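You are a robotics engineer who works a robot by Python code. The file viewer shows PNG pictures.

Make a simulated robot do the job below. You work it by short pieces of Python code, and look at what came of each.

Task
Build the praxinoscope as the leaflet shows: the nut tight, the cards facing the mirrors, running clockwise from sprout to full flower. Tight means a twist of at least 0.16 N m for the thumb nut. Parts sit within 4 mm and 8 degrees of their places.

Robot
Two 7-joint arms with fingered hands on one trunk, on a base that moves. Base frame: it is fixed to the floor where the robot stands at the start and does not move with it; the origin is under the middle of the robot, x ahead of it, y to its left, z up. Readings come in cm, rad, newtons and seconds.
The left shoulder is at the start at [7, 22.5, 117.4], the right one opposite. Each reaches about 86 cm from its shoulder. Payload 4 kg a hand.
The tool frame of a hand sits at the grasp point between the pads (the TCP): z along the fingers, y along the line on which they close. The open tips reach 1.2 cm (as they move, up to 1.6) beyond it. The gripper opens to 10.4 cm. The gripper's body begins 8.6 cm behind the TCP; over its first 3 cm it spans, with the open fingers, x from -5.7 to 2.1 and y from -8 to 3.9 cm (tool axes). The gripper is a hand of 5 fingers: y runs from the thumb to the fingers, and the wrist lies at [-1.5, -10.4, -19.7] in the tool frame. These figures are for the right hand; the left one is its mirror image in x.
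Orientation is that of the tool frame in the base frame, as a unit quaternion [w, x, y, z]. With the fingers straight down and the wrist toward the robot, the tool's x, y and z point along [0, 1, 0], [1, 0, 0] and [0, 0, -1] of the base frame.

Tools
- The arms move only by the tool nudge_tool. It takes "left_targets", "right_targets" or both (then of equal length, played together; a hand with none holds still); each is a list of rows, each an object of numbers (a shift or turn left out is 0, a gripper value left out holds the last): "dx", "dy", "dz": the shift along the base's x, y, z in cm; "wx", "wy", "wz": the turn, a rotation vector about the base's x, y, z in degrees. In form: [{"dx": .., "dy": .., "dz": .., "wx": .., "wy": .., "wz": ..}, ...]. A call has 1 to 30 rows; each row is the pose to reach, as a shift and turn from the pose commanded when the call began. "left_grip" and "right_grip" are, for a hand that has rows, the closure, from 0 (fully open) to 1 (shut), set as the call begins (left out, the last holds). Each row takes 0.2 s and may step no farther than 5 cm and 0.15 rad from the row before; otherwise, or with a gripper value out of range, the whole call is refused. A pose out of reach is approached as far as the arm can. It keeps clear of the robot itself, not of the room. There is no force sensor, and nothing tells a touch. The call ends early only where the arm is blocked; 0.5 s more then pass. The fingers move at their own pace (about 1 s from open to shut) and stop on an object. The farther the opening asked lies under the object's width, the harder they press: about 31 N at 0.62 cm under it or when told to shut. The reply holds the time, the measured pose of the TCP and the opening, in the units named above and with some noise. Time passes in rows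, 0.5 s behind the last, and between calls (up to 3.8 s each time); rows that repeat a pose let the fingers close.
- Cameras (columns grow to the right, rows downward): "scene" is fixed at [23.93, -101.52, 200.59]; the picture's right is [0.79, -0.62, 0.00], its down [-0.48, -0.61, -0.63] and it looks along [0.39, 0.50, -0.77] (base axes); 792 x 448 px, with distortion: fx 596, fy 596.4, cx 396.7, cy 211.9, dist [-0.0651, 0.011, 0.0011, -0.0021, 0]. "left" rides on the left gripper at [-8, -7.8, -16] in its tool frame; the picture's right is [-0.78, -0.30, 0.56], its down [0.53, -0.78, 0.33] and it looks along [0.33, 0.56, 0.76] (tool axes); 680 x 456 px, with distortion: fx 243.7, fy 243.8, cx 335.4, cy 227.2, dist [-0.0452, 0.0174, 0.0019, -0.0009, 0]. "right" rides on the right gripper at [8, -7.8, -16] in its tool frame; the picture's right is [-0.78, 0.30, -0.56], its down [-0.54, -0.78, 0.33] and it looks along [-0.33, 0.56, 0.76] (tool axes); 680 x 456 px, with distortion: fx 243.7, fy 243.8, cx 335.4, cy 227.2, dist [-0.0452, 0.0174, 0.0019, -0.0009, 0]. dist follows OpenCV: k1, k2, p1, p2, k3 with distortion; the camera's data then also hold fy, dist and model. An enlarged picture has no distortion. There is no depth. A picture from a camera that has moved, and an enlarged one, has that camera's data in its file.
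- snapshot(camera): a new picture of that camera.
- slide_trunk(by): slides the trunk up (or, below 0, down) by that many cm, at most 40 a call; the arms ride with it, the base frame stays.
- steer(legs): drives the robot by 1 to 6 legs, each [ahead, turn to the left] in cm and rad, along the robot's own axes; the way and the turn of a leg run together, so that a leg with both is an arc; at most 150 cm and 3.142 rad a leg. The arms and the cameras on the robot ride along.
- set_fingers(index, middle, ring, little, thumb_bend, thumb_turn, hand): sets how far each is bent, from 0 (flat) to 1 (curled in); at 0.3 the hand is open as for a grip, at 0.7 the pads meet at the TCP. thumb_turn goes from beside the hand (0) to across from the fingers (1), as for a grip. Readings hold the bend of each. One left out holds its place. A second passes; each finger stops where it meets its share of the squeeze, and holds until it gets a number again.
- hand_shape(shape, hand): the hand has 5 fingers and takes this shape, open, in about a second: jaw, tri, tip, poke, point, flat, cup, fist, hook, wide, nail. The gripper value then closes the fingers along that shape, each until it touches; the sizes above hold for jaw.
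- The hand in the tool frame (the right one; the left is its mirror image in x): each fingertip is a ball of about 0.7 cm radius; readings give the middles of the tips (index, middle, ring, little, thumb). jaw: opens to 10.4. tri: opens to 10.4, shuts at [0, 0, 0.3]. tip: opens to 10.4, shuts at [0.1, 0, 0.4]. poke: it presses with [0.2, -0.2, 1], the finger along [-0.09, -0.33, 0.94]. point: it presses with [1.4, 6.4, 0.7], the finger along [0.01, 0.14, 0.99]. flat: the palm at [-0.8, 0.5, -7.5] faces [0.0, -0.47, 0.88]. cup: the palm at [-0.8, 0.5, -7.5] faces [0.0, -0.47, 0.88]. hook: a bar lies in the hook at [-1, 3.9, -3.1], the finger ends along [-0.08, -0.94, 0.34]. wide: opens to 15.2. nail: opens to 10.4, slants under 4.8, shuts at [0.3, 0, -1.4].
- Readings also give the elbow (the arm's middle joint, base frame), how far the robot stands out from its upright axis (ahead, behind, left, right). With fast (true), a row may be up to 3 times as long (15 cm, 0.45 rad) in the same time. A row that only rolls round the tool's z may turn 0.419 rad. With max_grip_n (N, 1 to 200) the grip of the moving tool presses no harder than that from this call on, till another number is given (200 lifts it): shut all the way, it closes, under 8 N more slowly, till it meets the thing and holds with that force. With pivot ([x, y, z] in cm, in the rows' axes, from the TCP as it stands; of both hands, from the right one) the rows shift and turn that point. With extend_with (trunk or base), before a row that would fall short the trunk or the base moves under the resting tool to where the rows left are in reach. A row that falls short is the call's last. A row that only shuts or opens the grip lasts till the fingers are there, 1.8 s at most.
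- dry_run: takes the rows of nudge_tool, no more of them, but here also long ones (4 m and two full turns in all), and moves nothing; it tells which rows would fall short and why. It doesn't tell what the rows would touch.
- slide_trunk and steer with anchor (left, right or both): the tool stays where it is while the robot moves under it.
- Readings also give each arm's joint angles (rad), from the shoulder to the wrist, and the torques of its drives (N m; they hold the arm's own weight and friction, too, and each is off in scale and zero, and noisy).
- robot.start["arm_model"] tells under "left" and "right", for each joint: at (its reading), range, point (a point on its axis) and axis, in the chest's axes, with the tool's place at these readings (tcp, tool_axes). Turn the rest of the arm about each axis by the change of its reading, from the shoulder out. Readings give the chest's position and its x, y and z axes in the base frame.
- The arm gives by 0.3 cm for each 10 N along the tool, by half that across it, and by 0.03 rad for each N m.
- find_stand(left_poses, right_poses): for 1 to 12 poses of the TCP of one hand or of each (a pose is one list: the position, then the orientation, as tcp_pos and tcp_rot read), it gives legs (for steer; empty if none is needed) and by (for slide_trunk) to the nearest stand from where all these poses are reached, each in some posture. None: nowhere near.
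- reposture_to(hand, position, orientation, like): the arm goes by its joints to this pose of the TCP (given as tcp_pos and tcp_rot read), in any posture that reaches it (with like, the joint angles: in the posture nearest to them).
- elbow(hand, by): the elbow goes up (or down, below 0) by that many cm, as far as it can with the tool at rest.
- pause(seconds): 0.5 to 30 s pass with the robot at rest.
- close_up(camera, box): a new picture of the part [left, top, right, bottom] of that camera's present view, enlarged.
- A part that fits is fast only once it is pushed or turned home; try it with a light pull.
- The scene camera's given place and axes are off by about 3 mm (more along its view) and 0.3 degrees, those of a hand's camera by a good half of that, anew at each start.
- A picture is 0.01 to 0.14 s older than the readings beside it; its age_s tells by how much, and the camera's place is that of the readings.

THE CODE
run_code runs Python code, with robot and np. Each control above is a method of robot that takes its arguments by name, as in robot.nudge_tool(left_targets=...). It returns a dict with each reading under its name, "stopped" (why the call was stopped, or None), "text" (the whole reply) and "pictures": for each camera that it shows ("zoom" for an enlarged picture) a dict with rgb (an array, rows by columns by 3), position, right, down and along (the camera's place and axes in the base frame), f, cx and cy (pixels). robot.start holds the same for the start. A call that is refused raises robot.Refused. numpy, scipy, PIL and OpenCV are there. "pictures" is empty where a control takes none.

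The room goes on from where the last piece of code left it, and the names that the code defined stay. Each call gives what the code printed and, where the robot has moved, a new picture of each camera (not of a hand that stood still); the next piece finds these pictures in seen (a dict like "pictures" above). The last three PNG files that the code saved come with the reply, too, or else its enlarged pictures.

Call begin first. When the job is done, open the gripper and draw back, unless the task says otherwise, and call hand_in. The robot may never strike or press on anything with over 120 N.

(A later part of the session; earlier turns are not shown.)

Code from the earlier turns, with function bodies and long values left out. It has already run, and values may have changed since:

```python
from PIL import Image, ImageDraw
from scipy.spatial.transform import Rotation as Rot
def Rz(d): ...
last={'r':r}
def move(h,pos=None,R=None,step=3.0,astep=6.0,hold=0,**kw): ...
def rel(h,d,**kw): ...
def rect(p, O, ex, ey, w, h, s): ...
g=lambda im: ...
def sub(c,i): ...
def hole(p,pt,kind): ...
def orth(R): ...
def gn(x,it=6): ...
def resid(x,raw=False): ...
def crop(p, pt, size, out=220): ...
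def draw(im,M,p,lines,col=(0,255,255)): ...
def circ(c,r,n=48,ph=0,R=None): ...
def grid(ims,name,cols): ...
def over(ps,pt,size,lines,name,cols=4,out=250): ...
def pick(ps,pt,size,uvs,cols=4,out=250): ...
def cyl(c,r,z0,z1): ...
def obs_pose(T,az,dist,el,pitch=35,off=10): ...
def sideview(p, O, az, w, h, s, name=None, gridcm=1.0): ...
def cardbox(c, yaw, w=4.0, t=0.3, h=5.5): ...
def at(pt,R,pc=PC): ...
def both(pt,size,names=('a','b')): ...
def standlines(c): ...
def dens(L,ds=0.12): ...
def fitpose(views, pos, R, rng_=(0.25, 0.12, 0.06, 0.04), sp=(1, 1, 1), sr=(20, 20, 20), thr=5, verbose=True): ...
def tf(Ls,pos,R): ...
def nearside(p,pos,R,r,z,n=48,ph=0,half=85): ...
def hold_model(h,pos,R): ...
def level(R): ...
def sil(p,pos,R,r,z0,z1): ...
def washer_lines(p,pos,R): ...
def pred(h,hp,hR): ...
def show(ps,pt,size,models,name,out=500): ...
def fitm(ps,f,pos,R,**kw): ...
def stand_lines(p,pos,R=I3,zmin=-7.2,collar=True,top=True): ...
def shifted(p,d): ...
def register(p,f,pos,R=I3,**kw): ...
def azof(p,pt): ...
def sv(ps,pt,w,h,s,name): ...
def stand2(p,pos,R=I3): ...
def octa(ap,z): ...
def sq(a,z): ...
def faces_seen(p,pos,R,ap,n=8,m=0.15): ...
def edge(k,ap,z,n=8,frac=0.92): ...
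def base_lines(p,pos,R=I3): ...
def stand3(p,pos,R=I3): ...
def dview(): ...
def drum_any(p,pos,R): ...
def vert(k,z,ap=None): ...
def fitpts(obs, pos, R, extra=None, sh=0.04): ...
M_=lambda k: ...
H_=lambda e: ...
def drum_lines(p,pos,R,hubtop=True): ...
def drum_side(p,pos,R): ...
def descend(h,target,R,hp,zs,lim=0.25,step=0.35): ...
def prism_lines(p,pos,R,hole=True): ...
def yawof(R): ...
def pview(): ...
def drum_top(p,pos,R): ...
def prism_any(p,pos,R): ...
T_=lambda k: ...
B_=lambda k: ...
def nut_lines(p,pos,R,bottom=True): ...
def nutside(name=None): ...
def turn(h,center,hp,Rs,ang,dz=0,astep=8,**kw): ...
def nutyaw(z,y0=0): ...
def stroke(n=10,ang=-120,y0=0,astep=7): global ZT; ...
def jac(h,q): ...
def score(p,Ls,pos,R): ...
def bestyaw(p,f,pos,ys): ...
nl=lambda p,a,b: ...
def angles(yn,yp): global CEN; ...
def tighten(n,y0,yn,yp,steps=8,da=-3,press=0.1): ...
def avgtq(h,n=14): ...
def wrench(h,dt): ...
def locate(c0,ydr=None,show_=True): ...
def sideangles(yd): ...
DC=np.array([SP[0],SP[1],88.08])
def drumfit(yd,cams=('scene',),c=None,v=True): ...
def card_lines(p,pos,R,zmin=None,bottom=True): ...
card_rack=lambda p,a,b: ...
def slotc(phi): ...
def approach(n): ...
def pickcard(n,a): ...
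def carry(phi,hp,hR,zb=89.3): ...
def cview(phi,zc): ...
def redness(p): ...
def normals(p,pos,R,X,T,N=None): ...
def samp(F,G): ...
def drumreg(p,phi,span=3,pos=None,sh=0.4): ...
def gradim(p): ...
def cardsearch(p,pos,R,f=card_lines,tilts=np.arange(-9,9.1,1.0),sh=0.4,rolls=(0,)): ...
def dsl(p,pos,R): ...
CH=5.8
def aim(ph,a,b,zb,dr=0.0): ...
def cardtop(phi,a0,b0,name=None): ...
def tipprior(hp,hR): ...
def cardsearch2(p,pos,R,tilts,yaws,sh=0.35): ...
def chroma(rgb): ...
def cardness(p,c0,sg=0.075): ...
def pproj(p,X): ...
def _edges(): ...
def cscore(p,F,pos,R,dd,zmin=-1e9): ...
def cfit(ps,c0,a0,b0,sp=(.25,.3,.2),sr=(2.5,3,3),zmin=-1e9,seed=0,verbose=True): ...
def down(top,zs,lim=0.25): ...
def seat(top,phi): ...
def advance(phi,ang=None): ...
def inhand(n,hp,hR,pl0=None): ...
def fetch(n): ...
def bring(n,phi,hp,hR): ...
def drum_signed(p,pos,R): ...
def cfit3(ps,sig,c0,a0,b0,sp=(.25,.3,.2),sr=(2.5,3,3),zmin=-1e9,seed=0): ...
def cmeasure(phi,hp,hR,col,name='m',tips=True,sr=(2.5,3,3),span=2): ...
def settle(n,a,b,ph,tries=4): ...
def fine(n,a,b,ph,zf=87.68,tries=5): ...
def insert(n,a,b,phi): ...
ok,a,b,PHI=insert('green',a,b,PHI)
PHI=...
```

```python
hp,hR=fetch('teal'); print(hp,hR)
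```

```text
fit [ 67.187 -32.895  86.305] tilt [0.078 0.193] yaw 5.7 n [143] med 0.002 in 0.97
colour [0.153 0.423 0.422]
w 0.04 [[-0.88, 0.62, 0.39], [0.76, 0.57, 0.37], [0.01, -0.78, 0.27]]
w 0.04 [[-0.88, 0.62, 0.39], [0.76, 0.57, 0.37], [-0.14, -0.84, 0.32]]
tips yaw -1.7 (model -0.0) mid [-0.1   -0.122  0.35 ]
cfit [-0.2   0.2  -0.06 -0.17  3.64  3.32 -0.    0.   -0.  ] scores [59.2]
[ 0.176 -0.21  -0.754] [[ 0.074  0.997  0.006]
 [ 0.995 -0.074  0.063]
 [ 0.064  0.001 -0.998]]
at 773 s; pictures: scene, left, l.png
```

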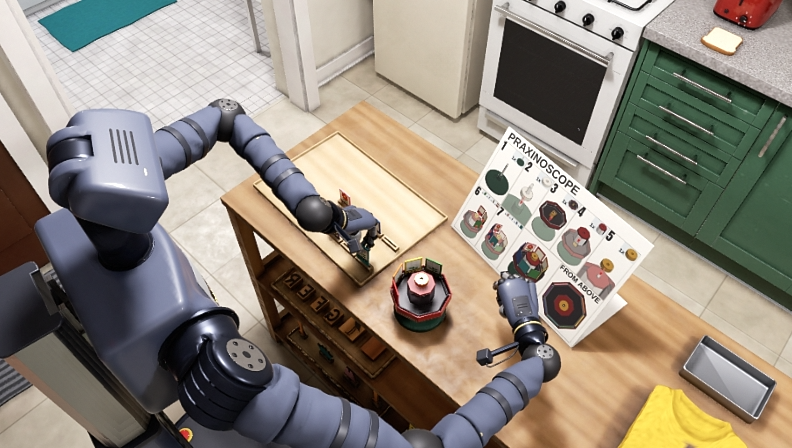

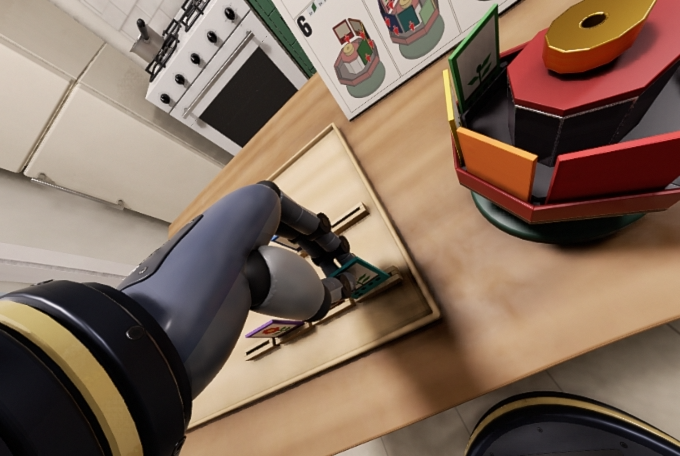

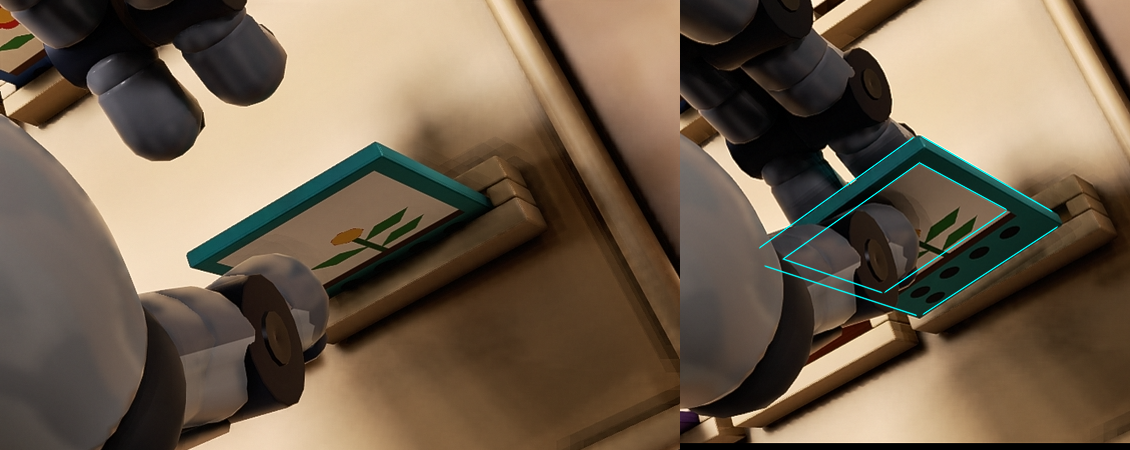

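```python
def carry(phi,hp,hR,zb=89.3):
    R=Rz(phi)@hR.T; s=slotc(phi)
    rel('left',[0,0,11.5],step=1.8); move('left',at([s[0]+1,s[1]+10,100.3],R,hp),R,step=2.5,astep=4); move('left',at([s[0],s[1],100.3],R,hp),R,step=2.5)
    move('left',at([s[0],s[1],zb+CH],R,hp),R,step=1.2,hold=1)
def bring(n,phi,hp,hR):
    carry(phi,hp,hR,zb=89.2)
    a,b,ph,foot,tl=cmeasure(phi,hp,hR,n,name='m0')
    if abs(tl).max()>6 or abs(foot[:2]).max()>0.6: raise RuntimeError('check')
    for k in range(3):
        hp,hR,R=aim(ph,a,b,88.4,dr=0.0)
        a,b,ph,foot,tl=cmeasure(ph,hp,hR,n,tips=False)
        if abs(foot[0])<0.14 and abs(foot[1])<0.25 and abs(tl).max()<1.5 and abs(yawof(b)-ph)<2.2: return fine(n,a,b,ph)
    return False,a,b,ph
ok,a,b,PHI=bring('teal',PHI,hp,hR); print(ok)
```

```text
tips yaw -10.6 (model -4.3) mid [ 0.002 -0.128  0.33 ]
drum right yaw -21.6 d [ 0.054 -0.036  0.041] tilt [-0.1 -0. ] score 0.179 n 96
drum scene yaw -21.5 d [ 0.091 -0.011  0.016] tilt [ 0. -0.] score 0.189 n 99
drum left yaw -21.9 d [ 0.181 -0.086 -0.068] tilt [0. 0.] score 0.182 n 74
cfit [-0.14 -0.06 -0.12  0.71  0.65 -4.43  0.03 -0.07  0.01  0.   -0.02 -0.  ] scores [63.8, 64.2, 57.4]
FOOT radial -0.03 tangential -0.02 height 1.00 tilt [ 0.7 -0.3] yaw 1.3 phi -21.6 top 94.88
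drum right yaw -21.5 d [ 0.037 -0.071  0.069] tilt [-0.  0.] score 0.178 n 98
drum scene yaw -21.5 d [ 0.093 -0.022  0.034] tilt [-0. -0.] score 0.203 n 102
drum left yaw -21.5 d [0.135 0.131 0.089] tilt [0. 0.] score 0.168 n 72
cfit [-0.   -0.1   0.09  0.8  -0.06 -0.29  0.12 -0.04  0.01 -0.   -0.01 -0.01] scores [62.5, 64.1, 46.4]
FOOT radial -0.00 tangential -0.04 height 0.41 tilt [-0.1 -0.8] yaw -0.3 phi -21.5 top 94.29
drum right yaw -21.4 d [ 0.029 -0.104  0.069] tilt [-0.  0.] score 0.179 n 98
drum scene yaw -21.5 d [ 0.066 -0.012  0.018] tilt [0. 0.] score 0.205 n 103
drum left yaw -21.6 d [0.061 0.048 0.085] tilt [0. 0.] score 0.163 n 73
cfit [-0.04  0.03  0.04 -0.26  0.25 -0.25  0.06 -0.    0.   -0.   -0.   -0.01] scores [52.8, 58.3, 44.1]
FOOT radial -0.06 tangential 0.01 height -0.36 tilt [0.2 0. ] yaw -0.4 phi -21.5 top 93.52
True
at 782 s; pictures: scene, left, m0.png, m.png
```

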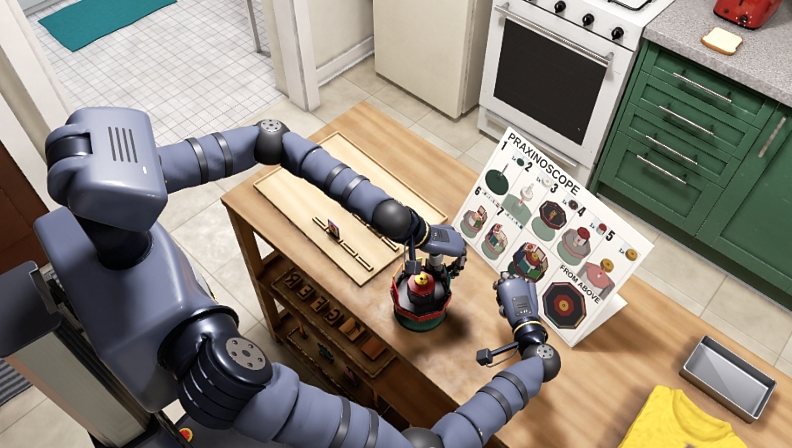

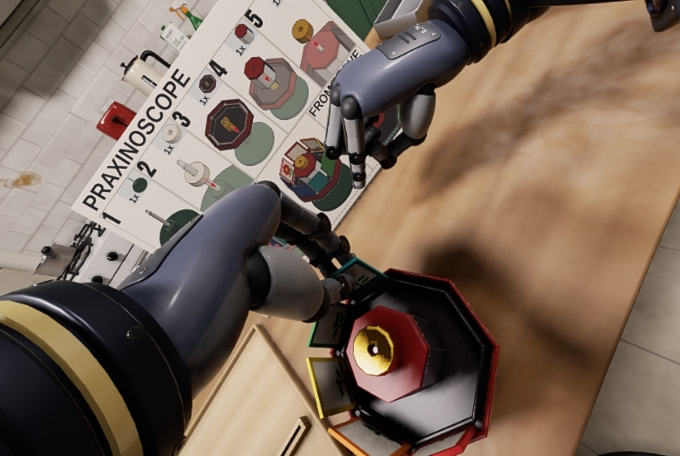

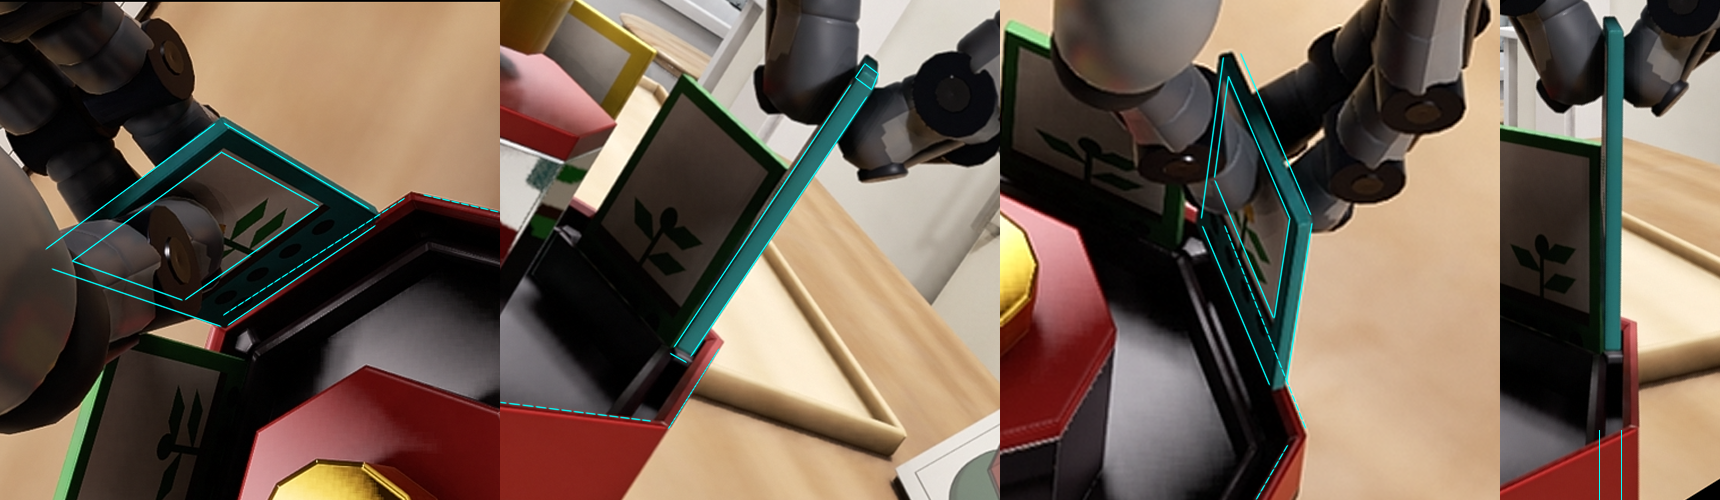

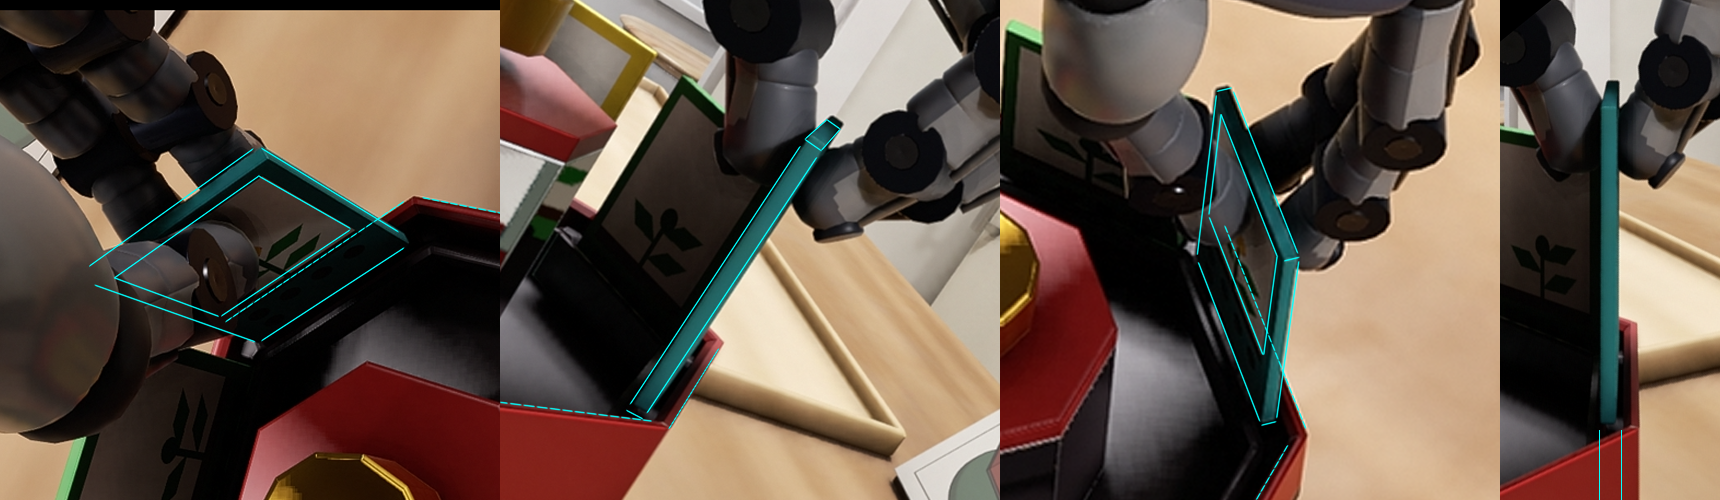

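```python
ok,a,b,PHI=insert('teal',a,b,PHI)
if ok:
    s=seat(a[2],PHI); NOCC=5; w,d=advance(PHI); PHI=yawof(d[1]); Image.fromarray(np.hstack([s[:450],w['rgb'][:450]])).save('r.png')
```

```text
z 93.10 err [ 0.006 -0.096  0.205] dtq [-0.8 -0.1 -0.4 -0.2  0.1 -0.  -0. ]
z 92.85 err [-0.044 -0.046  0.225] dtq [-0.5  0.7 -0.3 -0.5 -0.   0.1  0. ]
drum right yaw -21.7 d [ 0.023 -0.108  0.073] tilt [0. 0.] score 0.181 n 102
drum scene yaw -21.8 d [ 0.061 -0.015  0.027] tilt [-0.  0.] score 0.203 n 103
drum left yaw -21.6 d [ 0.059 -0.004  0.019] tilt [0. 0.] score 0.171 n 77
cfit [-0.03 -0.01 -0.02  0.09 -0.61 -0.53  0.06  0.01  0.01  0.   -0.   -0.01] scores [44.3, 45.6, 40.0]
FOOT radial -0.04 tangential 0.03 height -1.04 tilt [-0.4 -0.1] yaw -0.7 phi -21.7 top 92.83
z 92.60 err [-0.104 -0.056  0.23 ] dtq [-0.3 -0.6 -0.2  0.1 -0.1 -0.1  0. ]
z 92.35 err [-0.074 -0.136  0.24 ] dtq [ 0.2 -0.7  0.3  0.3 -0.1 -0.1 -0. ]
drum right yaw -21.8 d [ 0.034 -0.106  0.065] tilt [-0.1  0. ] score 0.183 n 95
drum scene yaw -21.7 d [ 0.069 -0.018  0.03 ] tilt [0. 0.] score 0.202 n 100
drum left yaw -21.6 d [0.156 0.033 0.14 ] tilt [-0.  0.] score 0.171 n 72
cfit [ 0.1  -0.05  0.05 -0.7   1.09 -0.36  0.08  0.01  0.01 -0.   -0.01 -0.01] scores [43.3, 43.9, 38.9]
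FOOT radial -0.03 tangential -0.08 height -1.47 tilt [0.7 0.6] yaw -1.1 phi -21.7 top 92.40
OK
z 92.00 err [ 0.076 -0.016  0.304] dtq [-0.3  0.2 -0.1  0.2 -0.1  0.   0.1]
z 91.75 err [ 0.006 -0.166  0.434] dtq [-1.1  0.2 -0.9  0.2  0.2 -0.1  0. ]
z 91.50 err [-0.124 -0.156  0.464] dtq [-2.4  0.4 -2.4  0.1  0.3 -0.3 -0. ]
drum right yaw -22.7 d [ 0.047 -0.1    0.112] tilt [0.  0.1] score 0.178 n 106
(array([0.053, 0.021, 0.234]), array([-0.541,  0.214, -0.238]))
w 1.24
drum right yaw -22.6 d [ 0.064 -0.09   0.105] tilt [-0.2  0.1] score 0.191 n 75
at 795 s; pictures: scene, left, m.png, r.png
```

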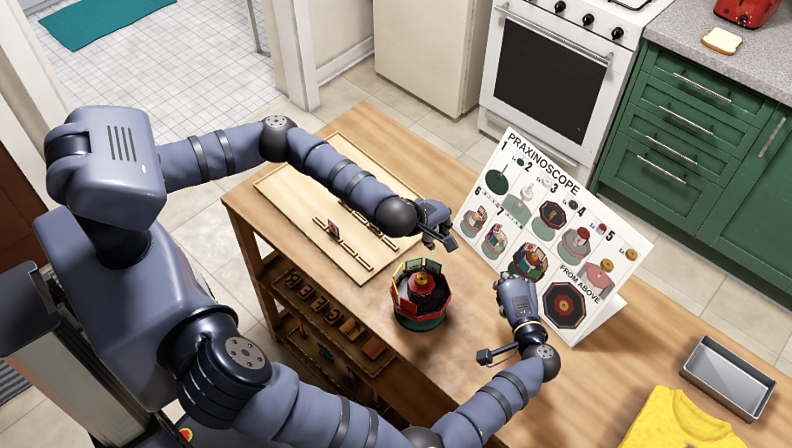

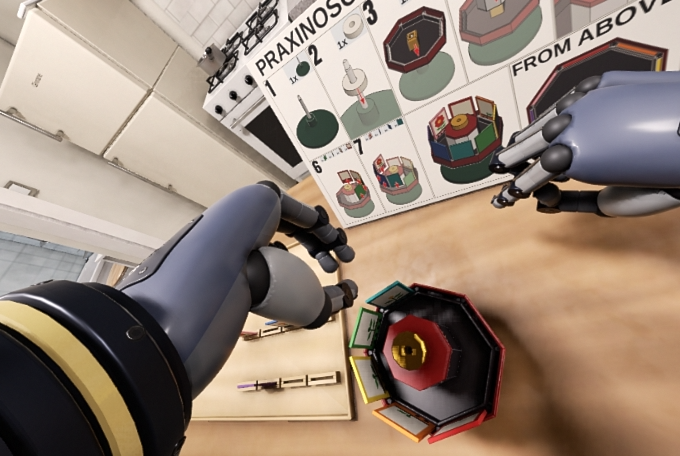

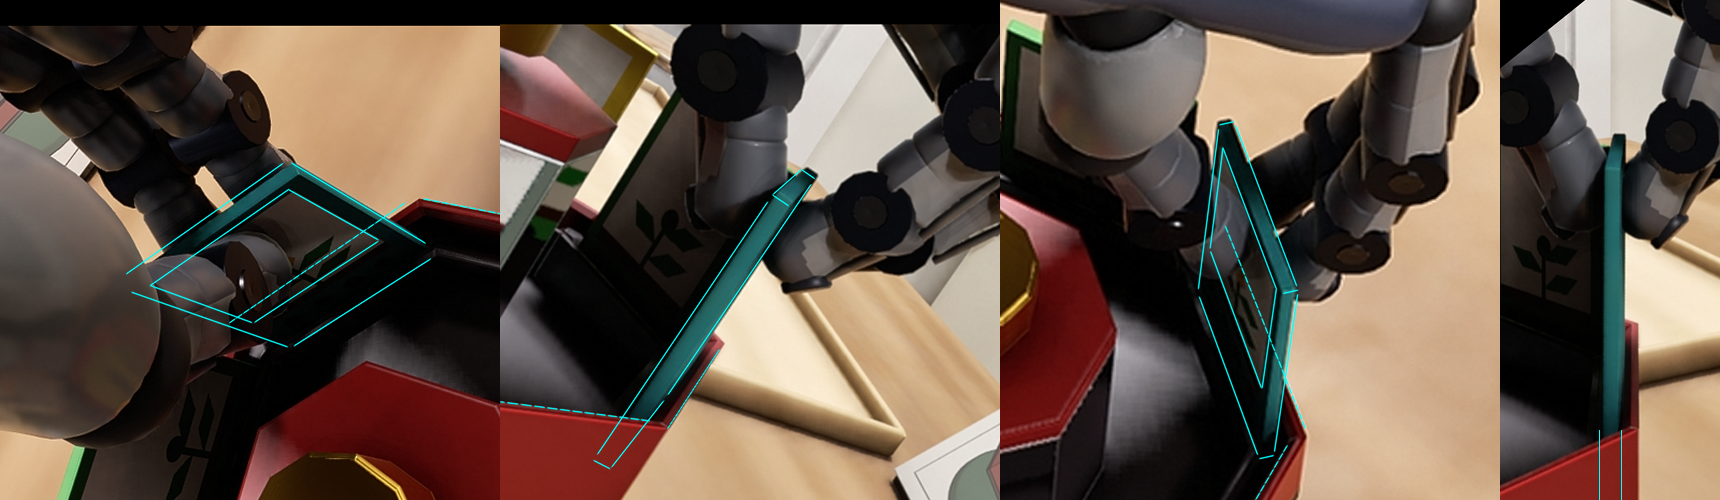

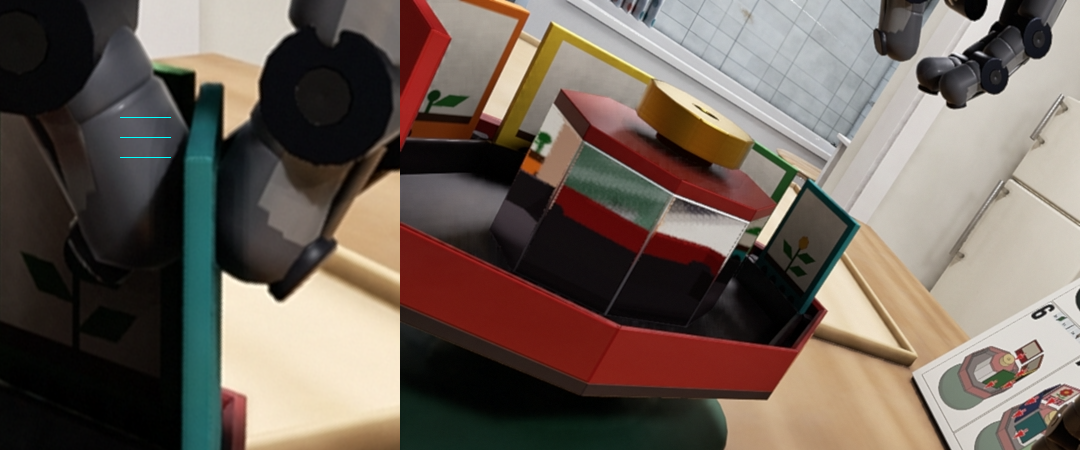

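```python
hp,hR=fetch('blue'); print(hp,hR)
```

```text
fit [ 75.165 -26.367  86.295] tilt [-0.007  0.124] yaw 5.7 n [144] med 0.002 in 0.97
colour [0.186 0.295 0.52 ]
w 0.08 [[-0.71, 0.6, 0.42], [0.92, 0.55, 0.4], [-0.01, -0.82, 0.31]]
w 0.09 [[-0.71, 0.6, 0.42], [0.92, 0.55, 0.4], [-0.01, -0.82, 0.31]]
tips yaw -1.8 (model -0.0) mid [ 0.048 -0.122  0.36 ]
cfit [-0.04 -0.03 -0.04 -0.83  2.2   1.97  0.    0.    0.  ] scores [62.9]
[-0.042 -0.078 -0.775] [[ 0.051  0.999  0.016]
 [ 0.998 -0.051  0.038]
 [ 0.039  0.014 -0.999]]
at 804 s; pictures: scene, left, l.png
```

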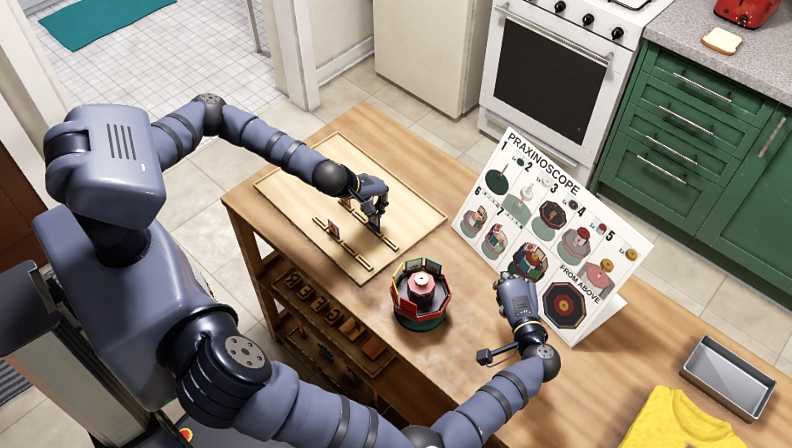

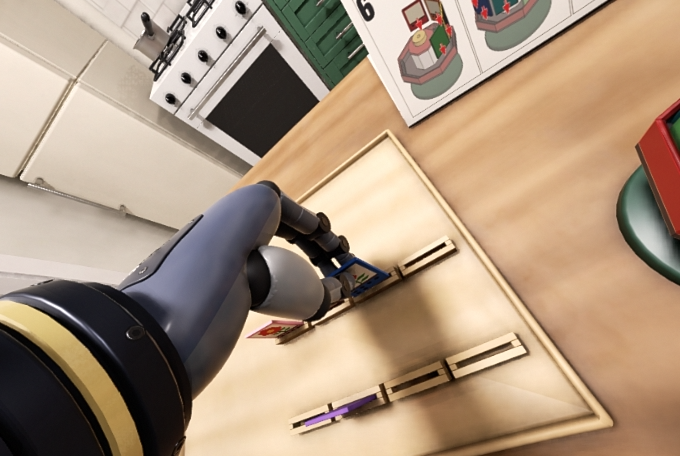

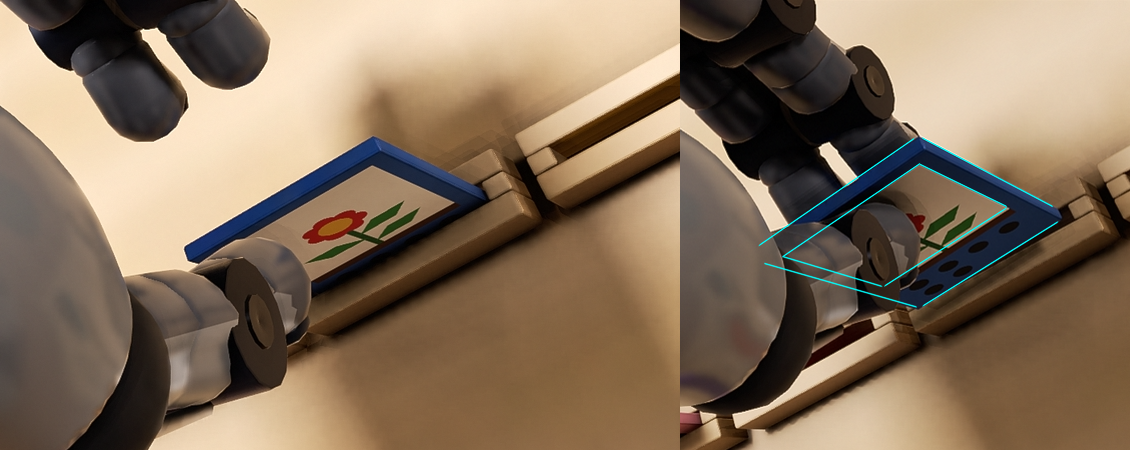

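```python
ok,a,b,PHI=bring('blue',PHI,hp,hR); print(ok)
```

```text
tips yaw -2.3 (model -2.9) mid [ 0.055 -0.073  0.255]
drum right yaw -22.0 d [0.017 0.046 0.01 ] tilt [-0. -0.] score 0.211 n 84
drum scene yaw -22.8 d [0.019 0.033 0.053] tilt [-0. -0.] score 0.171 n 100
drum left yaw -21.6 d [ 0.005  0.085 -0.019] tilt [ 0. -0.] score 0.161 n 48
cfit [-0.08  0.22  0.08  1.16  2.76  1.5   0.05  0.    0.01 -0.01 -0.    0.  ] scores [68.0, 64.5, 58.0]
FOOT radial -0.21 tangential 0.26 height 1.21 tilt [ 2.8 -1.3] yaw -0.5 phi -22.0 top 95.08
drum right yaw -22.2 d [ 0.052 -0.06   0.076] tilt [-0.2  0. ] score 0.217 n 93
drum scene yaw -22.6 d [0.02  0.037 0.033] tilt [ 0. -0.] score 0.178 n 102
drum left yaw -22.4 d [0.159 0.096 0.029] tilt [0. 0.] score 0.155 n 44
cfit [-0.12 -0.18  0.05 -1.37 -0.56 -0.92  0.06 -0.01 -0.02 -0.01  0.02 -0.01] scores [63.6, 59.2, 48.6]
FOOT radial -0.07 tangential -0.25 height 0.37 tilt [-0.6  1.4] yaw -0.5 phi -22.4 top 94.25
drum right yaw -22.1 d [ 0.048 -0.057  0.074] tilt [-0.2  0. ] score 0.219 n 97
drum scene yaw -22.5 d [0.019 0.038 0.037] tilt [ 0. -0.] score 0.169 n 96
drum left yaw -21.4 d [ 0.14  -0.038  0.027] tilt [0. 0.] score 0.160 n 45
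cfit [-0.07  0.04 -0.06 -0.94  0.44 -0.33 -0.02  0.01 -0.01  0.01  0.01 -0.01] scores [53.5, 51.2, 47.1]
FOOT radial -0.12 tangential -0.13 height -0.45 tilt [0.3 1.4] yaw -0.8 phi -22.1 top 93.42
drum right yaw -22.2 d [ 0.046 -0.032  0.067] tilt [-0.1  0. ] score 0.222 n 95
drum scene yaw -22.6 d [0.02  0.03  0.039] tilt [ 0. -0.] score 0.175 n 102
drum left yaw -21.4 d [ 0.069 -0.012  0.032] tilt [-0.  0.] score 0.154 n 45
cfit [ 0.06  0.02 -0.01  0.23 -0.08  0.23 -0.02  0.    0.    0.   -0.    0.  ] scores [52.4, 57.2, 48.3]
FOOT radial -0.01 tangential -0.02 height -0.47 tilt [0.  0.2] yaw 0.1 phi -22.2 top 93.41
True
at 814 s; pictures: scene, left, m0.png, m.png
```

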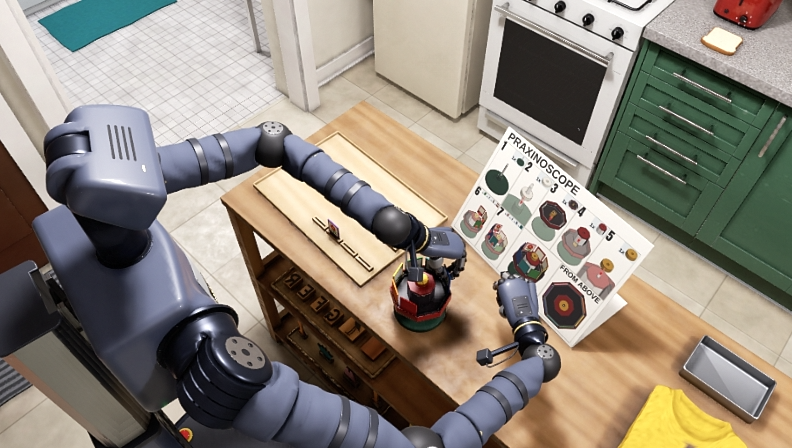

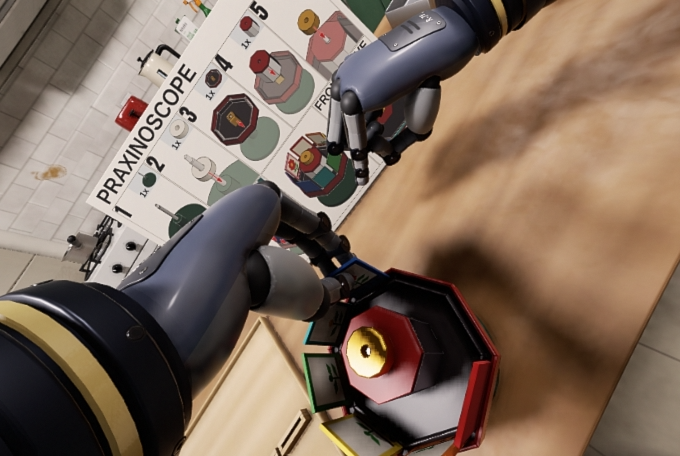

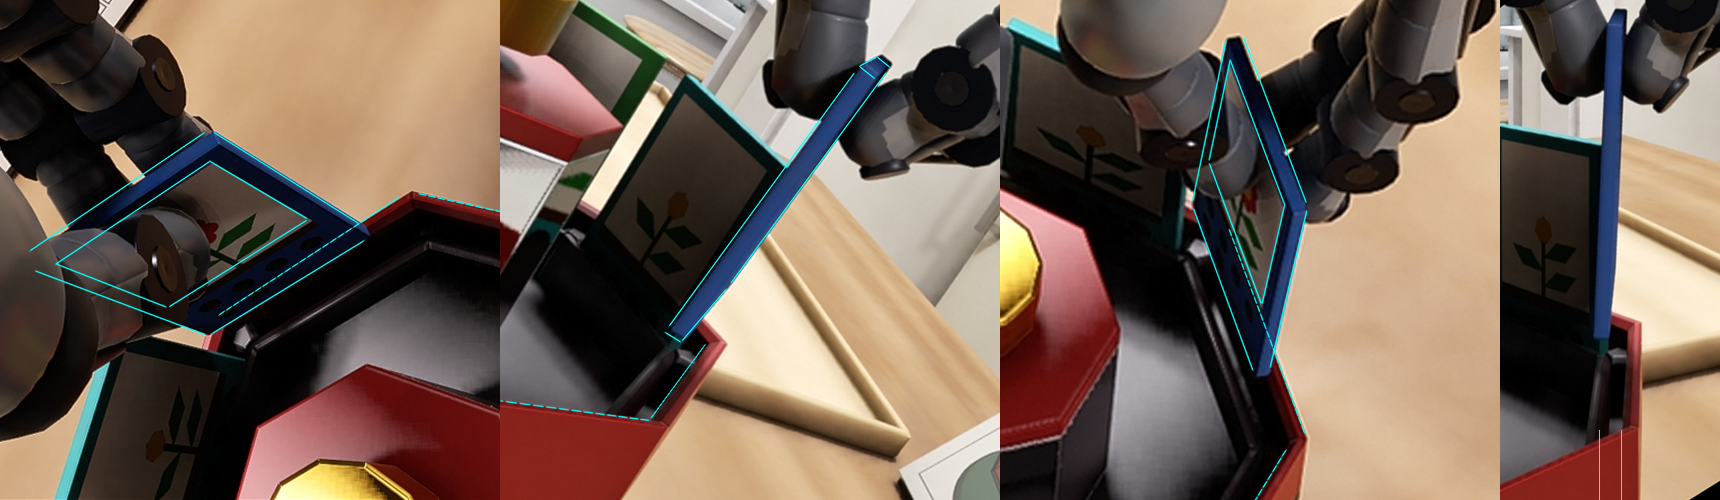

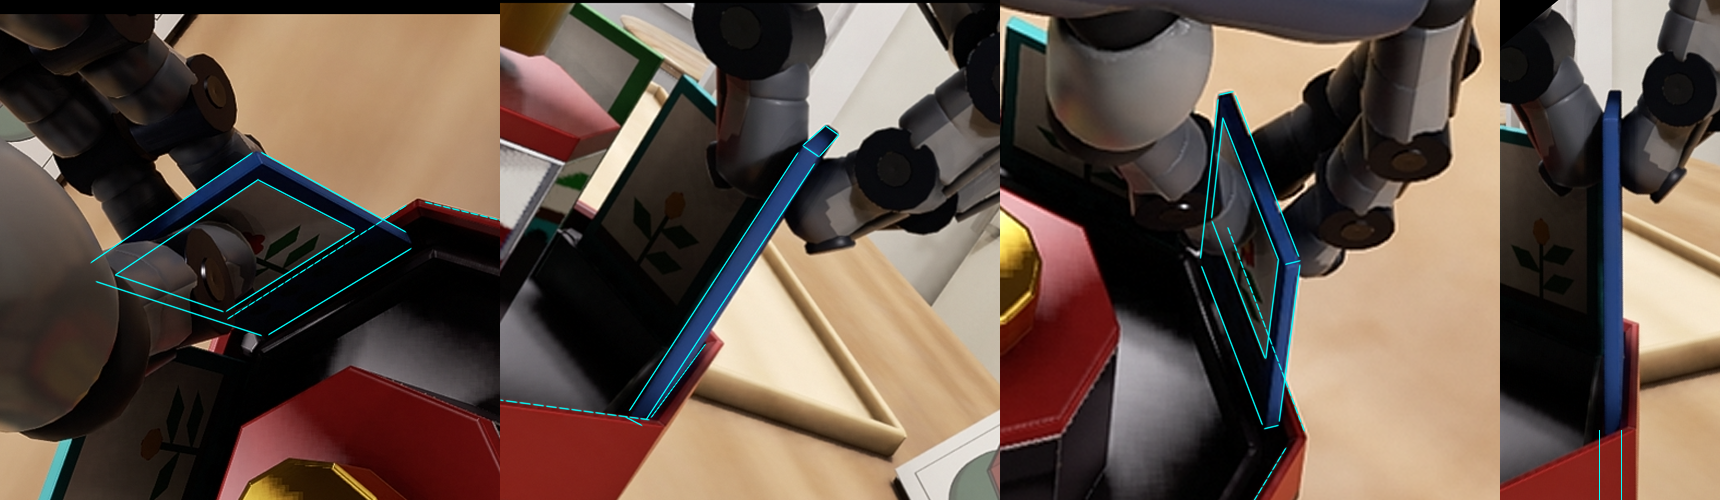

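```python
ok,a,b,PHI=insert('blue',a,b,PHI)
if ok:
    s=seat(a[2],PHI); NOCC=6; w,d=advance(PHI); PHI=yawof(d[1]); Image.fromarray(np.hstack([s[:450],w['rgb'][:450]])).save('r.png')
```

```text
z 93.10 err [-0.093 -0.13   0.323] dtq [-0.5  0.6 -0.2 -0.2  0.  -0.   0.1]
z 92.85 err [-0.223  0.05   0.373] dtq [ 0.5  1.2 -0.1  0.4 -0.  -0.1  0.1]
drum right yaw -22.1 d [ 0.043 -0.024  0.05 ] tilt [-0.1  0. ] score 0.220 n 96
drum scene yaw -22.5 d [0.017 0.021 0.049] tilt [ 0. -0.] score 0.171 n 100
drum left yaw -21.2 d [ 0.082 -0.032  0.046] tilt [-0.  0.] score 0.165 n 52
cfit [-0.07  0.01  0.06 -0.24 -0.29  1.41  0.01 -0.    0.   -0.   -0.    0.  ] scores [46.6, 47.4, 41.8]
FOOT radial -0.06 tangential -0.02 height -0.97 tilt [-0.3  0.4] yaw 1.4 phi -22.1 top 92.91
z 92.60 err [-0.163 -0.1    0.22 ] dtq [-0.2 -1.2  0.3 -0.1  0.   0.   0. ]
z 92.35 err [-0.213 -0.05   0.27 ] dtq [-0.6 -0.3  0.   0.8 -0.  -0.2 -0. ]
drum right yaw -22.0 d [ 0.037 -0.043  0.068] tilt [-0.2  0. ] score 0.222 n 98
drum scene yaw -22.3 d [0.023 0.033 0.035] tilt [ 0. -0.] score 0.175 n 98
drum left yaw -21.3 d [-0.056 -0.003 -0.018] tilt [-0. -0.] score 0.163 n 43
cfit [ 0.06  0.   -0.02  0.02  0.13 -0.18  0.   -0.02 -0.01  0.   -0.   -0.01] scores [42.1, 47.9, 40.5]
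FOOT radial -0.01 tangential -0.01 height -1.55 tilt [-0.2  0.4] yaw 1.2 phi -22.0 top 92.33
OK
z 92.00 err [-0.083  0.1    0.32 ] dtq [ 0.4 -0.3 -0.1 -0.7  0.2  0.1  0. ]
z 91.75 err [0.037 0.1   0.44 ] dtq [-1.7 -0.9 -0.9 -0.8  0.4  0.1 -0.1]
z 91.50 err [-0.123 -0.05   0.63 ] dtq [-2.7 -0.5 -1.2 -1.   0.6 -0.  -0. ]
drum right yaw -23.9 d [ 0.112  0.026 -0.045] tilt [0.1 0. ] score 0.208 n 96
(array([-0.102, -0.146,  0.25 ]), array([-0.562, -0.14 , -0.105]))
w 1.32
drum right yaw -22.2 d [-0.005 -0.062  0.042] tilt [-0.1  0. ] score 0.165 n 80
at 827 s; pictures: scene, left, m.png, r.png
```

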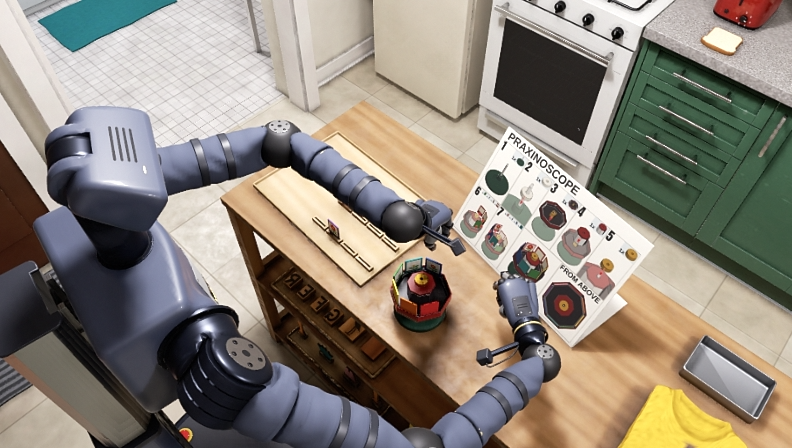

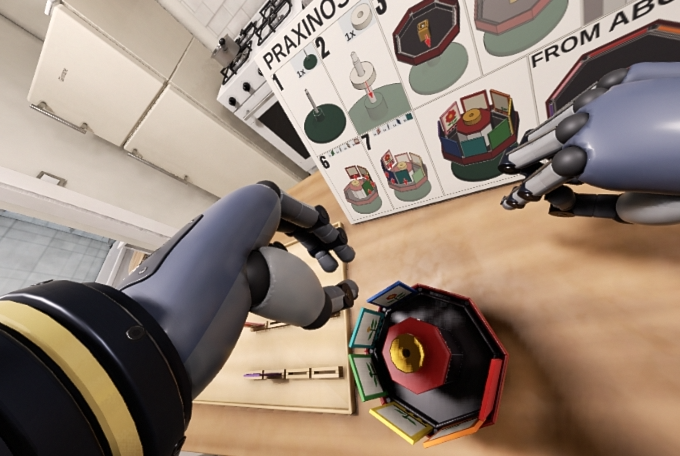

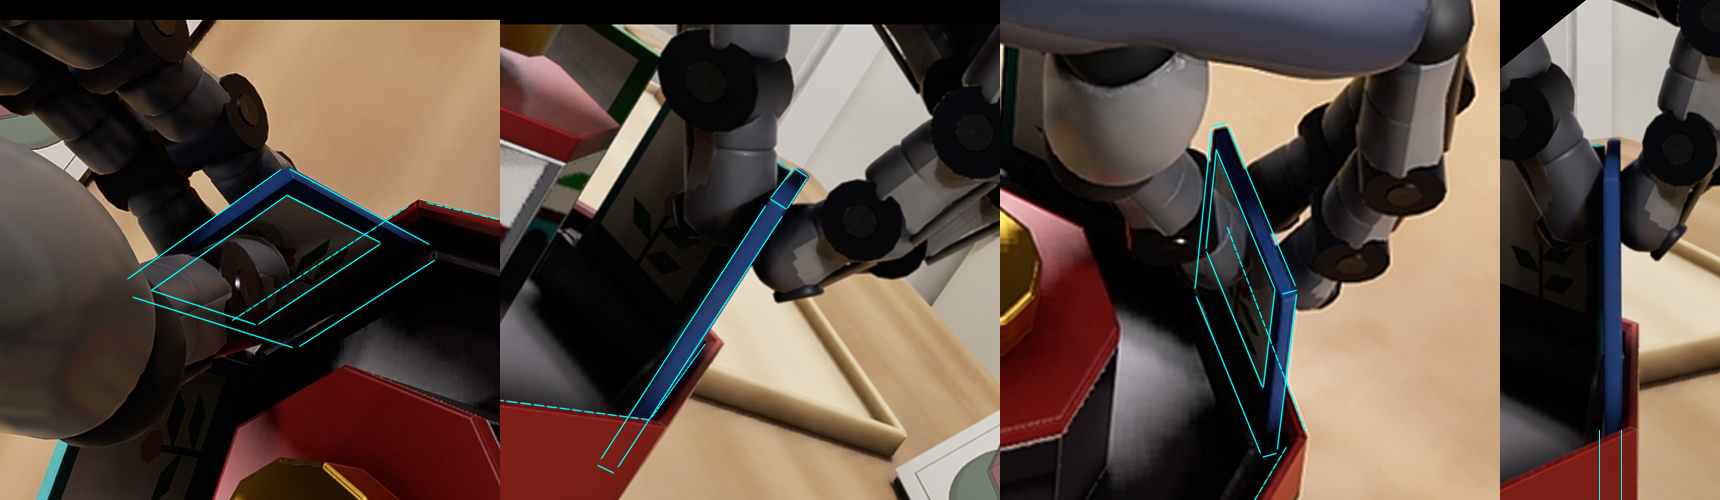

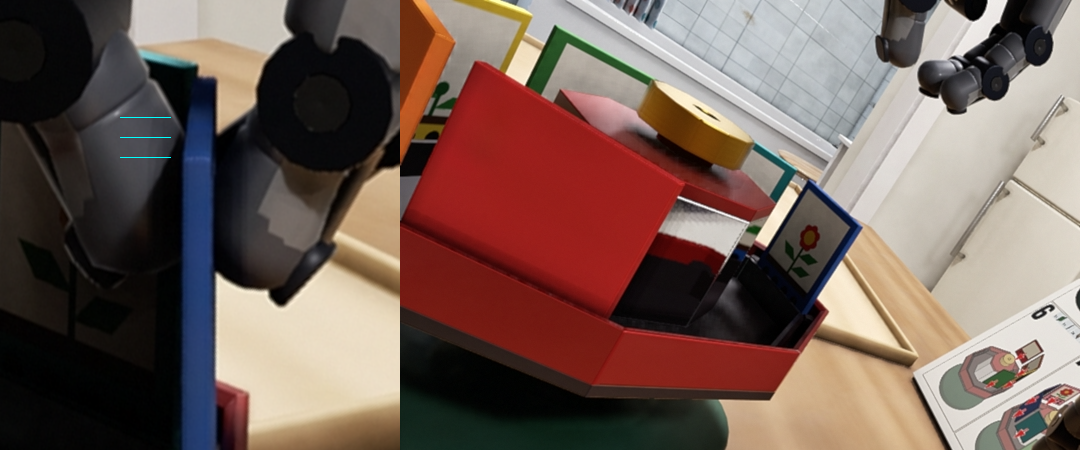

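```python
hp,hR=fetch('purple'); print(hp,hR); print({k:v for k,v in last['r'].items() if 'chest' in k or 'base' in k})
```

```text
fit [ 66.047 -21.672  86.297] tilt [-0.002  0.113] yaw 5.9 n [150] med 0.002 in 0.98
colour [0.355 0.209 0.44 ]
w 0.01 [[-0.8, 0.57, 0.4], [0.89, 0.52, 0.36], [-0.02, -0.79, 0.34]]
w 0.01 [[-0.8, 0.57, 0.4], [0.84, 0.47, 0.44], [-0.02, -0.79, 0.34]]
tips yaw -3.5 (model -0.0) mid [-0.    -0.135  0.38 ]
cfit [-0.12  0.01 -0.05 -1.    1.6   2.49  0.    0.   -0.  ] scores [49.4]
[-0.002 -0.177 -0.772] [[ 0.09   0.996  0.019]
 [ 0.996 -0.091  0.027]
 [ 0.028  0.017 -0.999]]
{'chest position': [18.3, -38.12, 122.21], 'chest axes': [[0.9999, 0.0168, -0.0002], [-0.0168, 0.9999, 0.0], [0.0002, 0.0, 1.0]]}
at 837 s; pictures: scene, left, l.png
```

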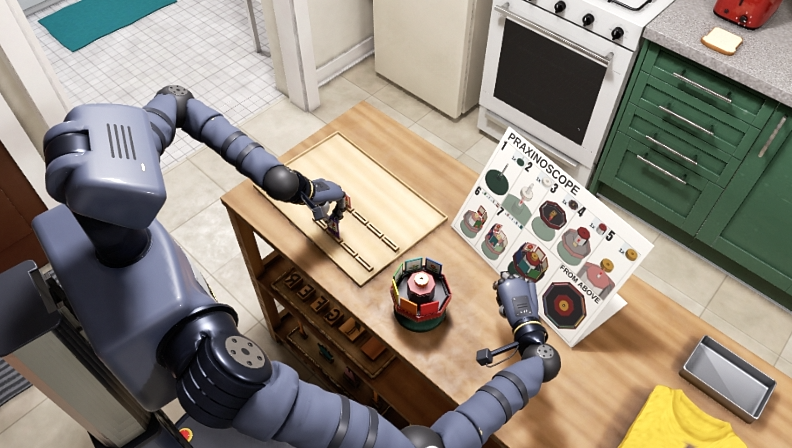

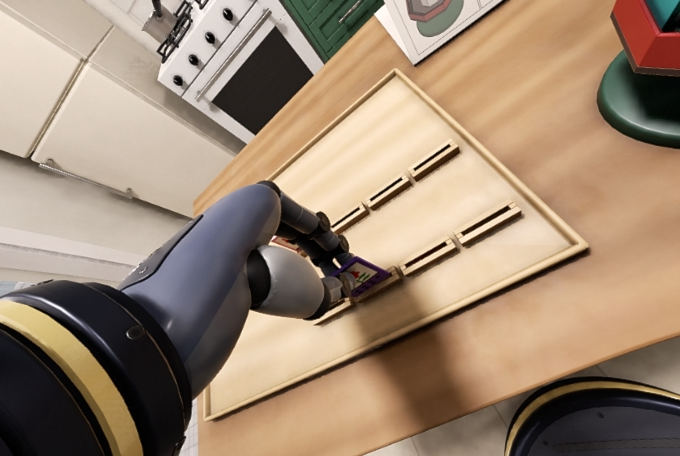

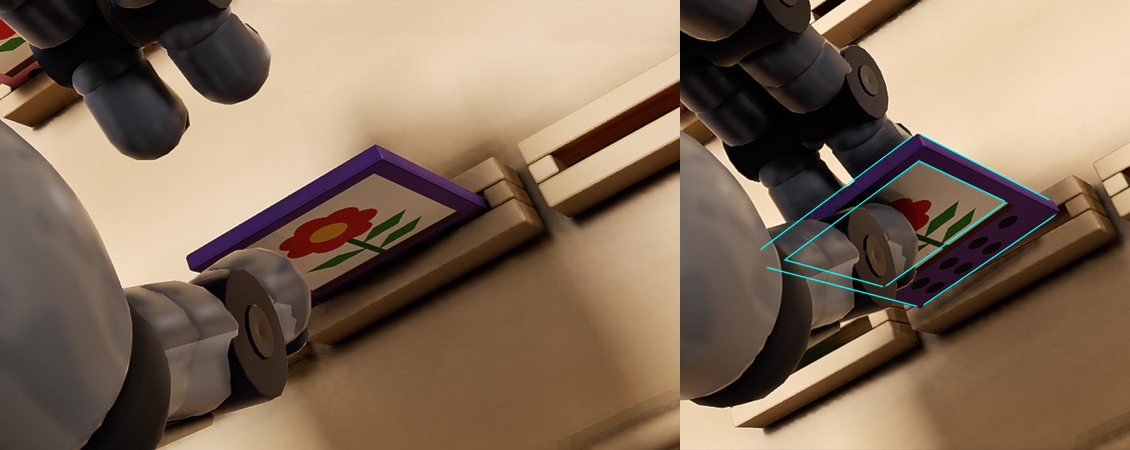

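```python
ok,a,b,PHI=bring('purple',PHI,hp,hR); print(ok)
```

```text
tips yaw -3.4 (model -5.2) mid [-0.002 -0.105  0.378]
drum right yaw -22.0 d [ 0.024 -0.03   0.029] tilt [-0. -0.] score 0.175 n 85
drum scene yaw -22.5 d [ 0.039 -0.017  0.048] tilt [-0. -0.] score 0.168 n 103
drum left yaw -20.6 d [ 0.1   -0.037 -0.065] tilt [0. 0.] score 0.104 n 44
cfit [-0.1   0.09 -0.02  0.32  2.    2.73 -0.04 -0.02  0.02 -0.01 -0.02  0.02] scores [66.6, 64.7, 62.3]
FOOT radial -0.11 tangential 0.10 height 1.11 tilt [ 2.  -0.4] yaw -0.0 phi -22.0 top 94.98
drum right yaw -22.0 d [ 0.017 -0.054  0.045] tilt [-0. -0.] score 0.172 n 84
drum scene yaw -22.3 d [ 0.046 -0.008  0.025] tilt [-0. -0.] score 0.164 n 103
drum left yaw -21.8 d [ 0.047 -0.05   0.017] tilt [0. 0.] score 0.107 n 53
cfit [-0.07 -0.1   0.05  0.22  0.18 -0.02  0.02 -0.    0.01  0.   -0.01  0.01] scores [72.4, 61.0, 57.8]
FOOT radial -0.08 tangential -0.08 height 0.37 tilt [ 0.2 -0.2] yaw -0.1 phi -22.0 top 94.25
drum right yaw -21.8 d [ 0.041 -0.097  0.076] tilt [-0.1 -0. ] score 0.175 n 82
drum scene yaw -22.4 d [ 0.04  -0.011  0.032] tilt [-0. -0.] score 0.158 n 106
drum left yaw -22.1 d [ 0.218 -0.058  0.012] tilt [0. 0.] score 0.106 n 52
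cfit [-0.03  0.03 -0.04 -0.24  0.2  -0.75  0.03  0.06  0.01  0.02  0.   -0.01] scores [54.7, 53.8, 48.1]
FOOT radial -0.07 tangential 0.02 height -0.44 tilt [0.4 0. ] yaw -0.7 phi -22.1 top 93.44
True
at 846 s; pictures: scene, left, m0.png, m.png
```

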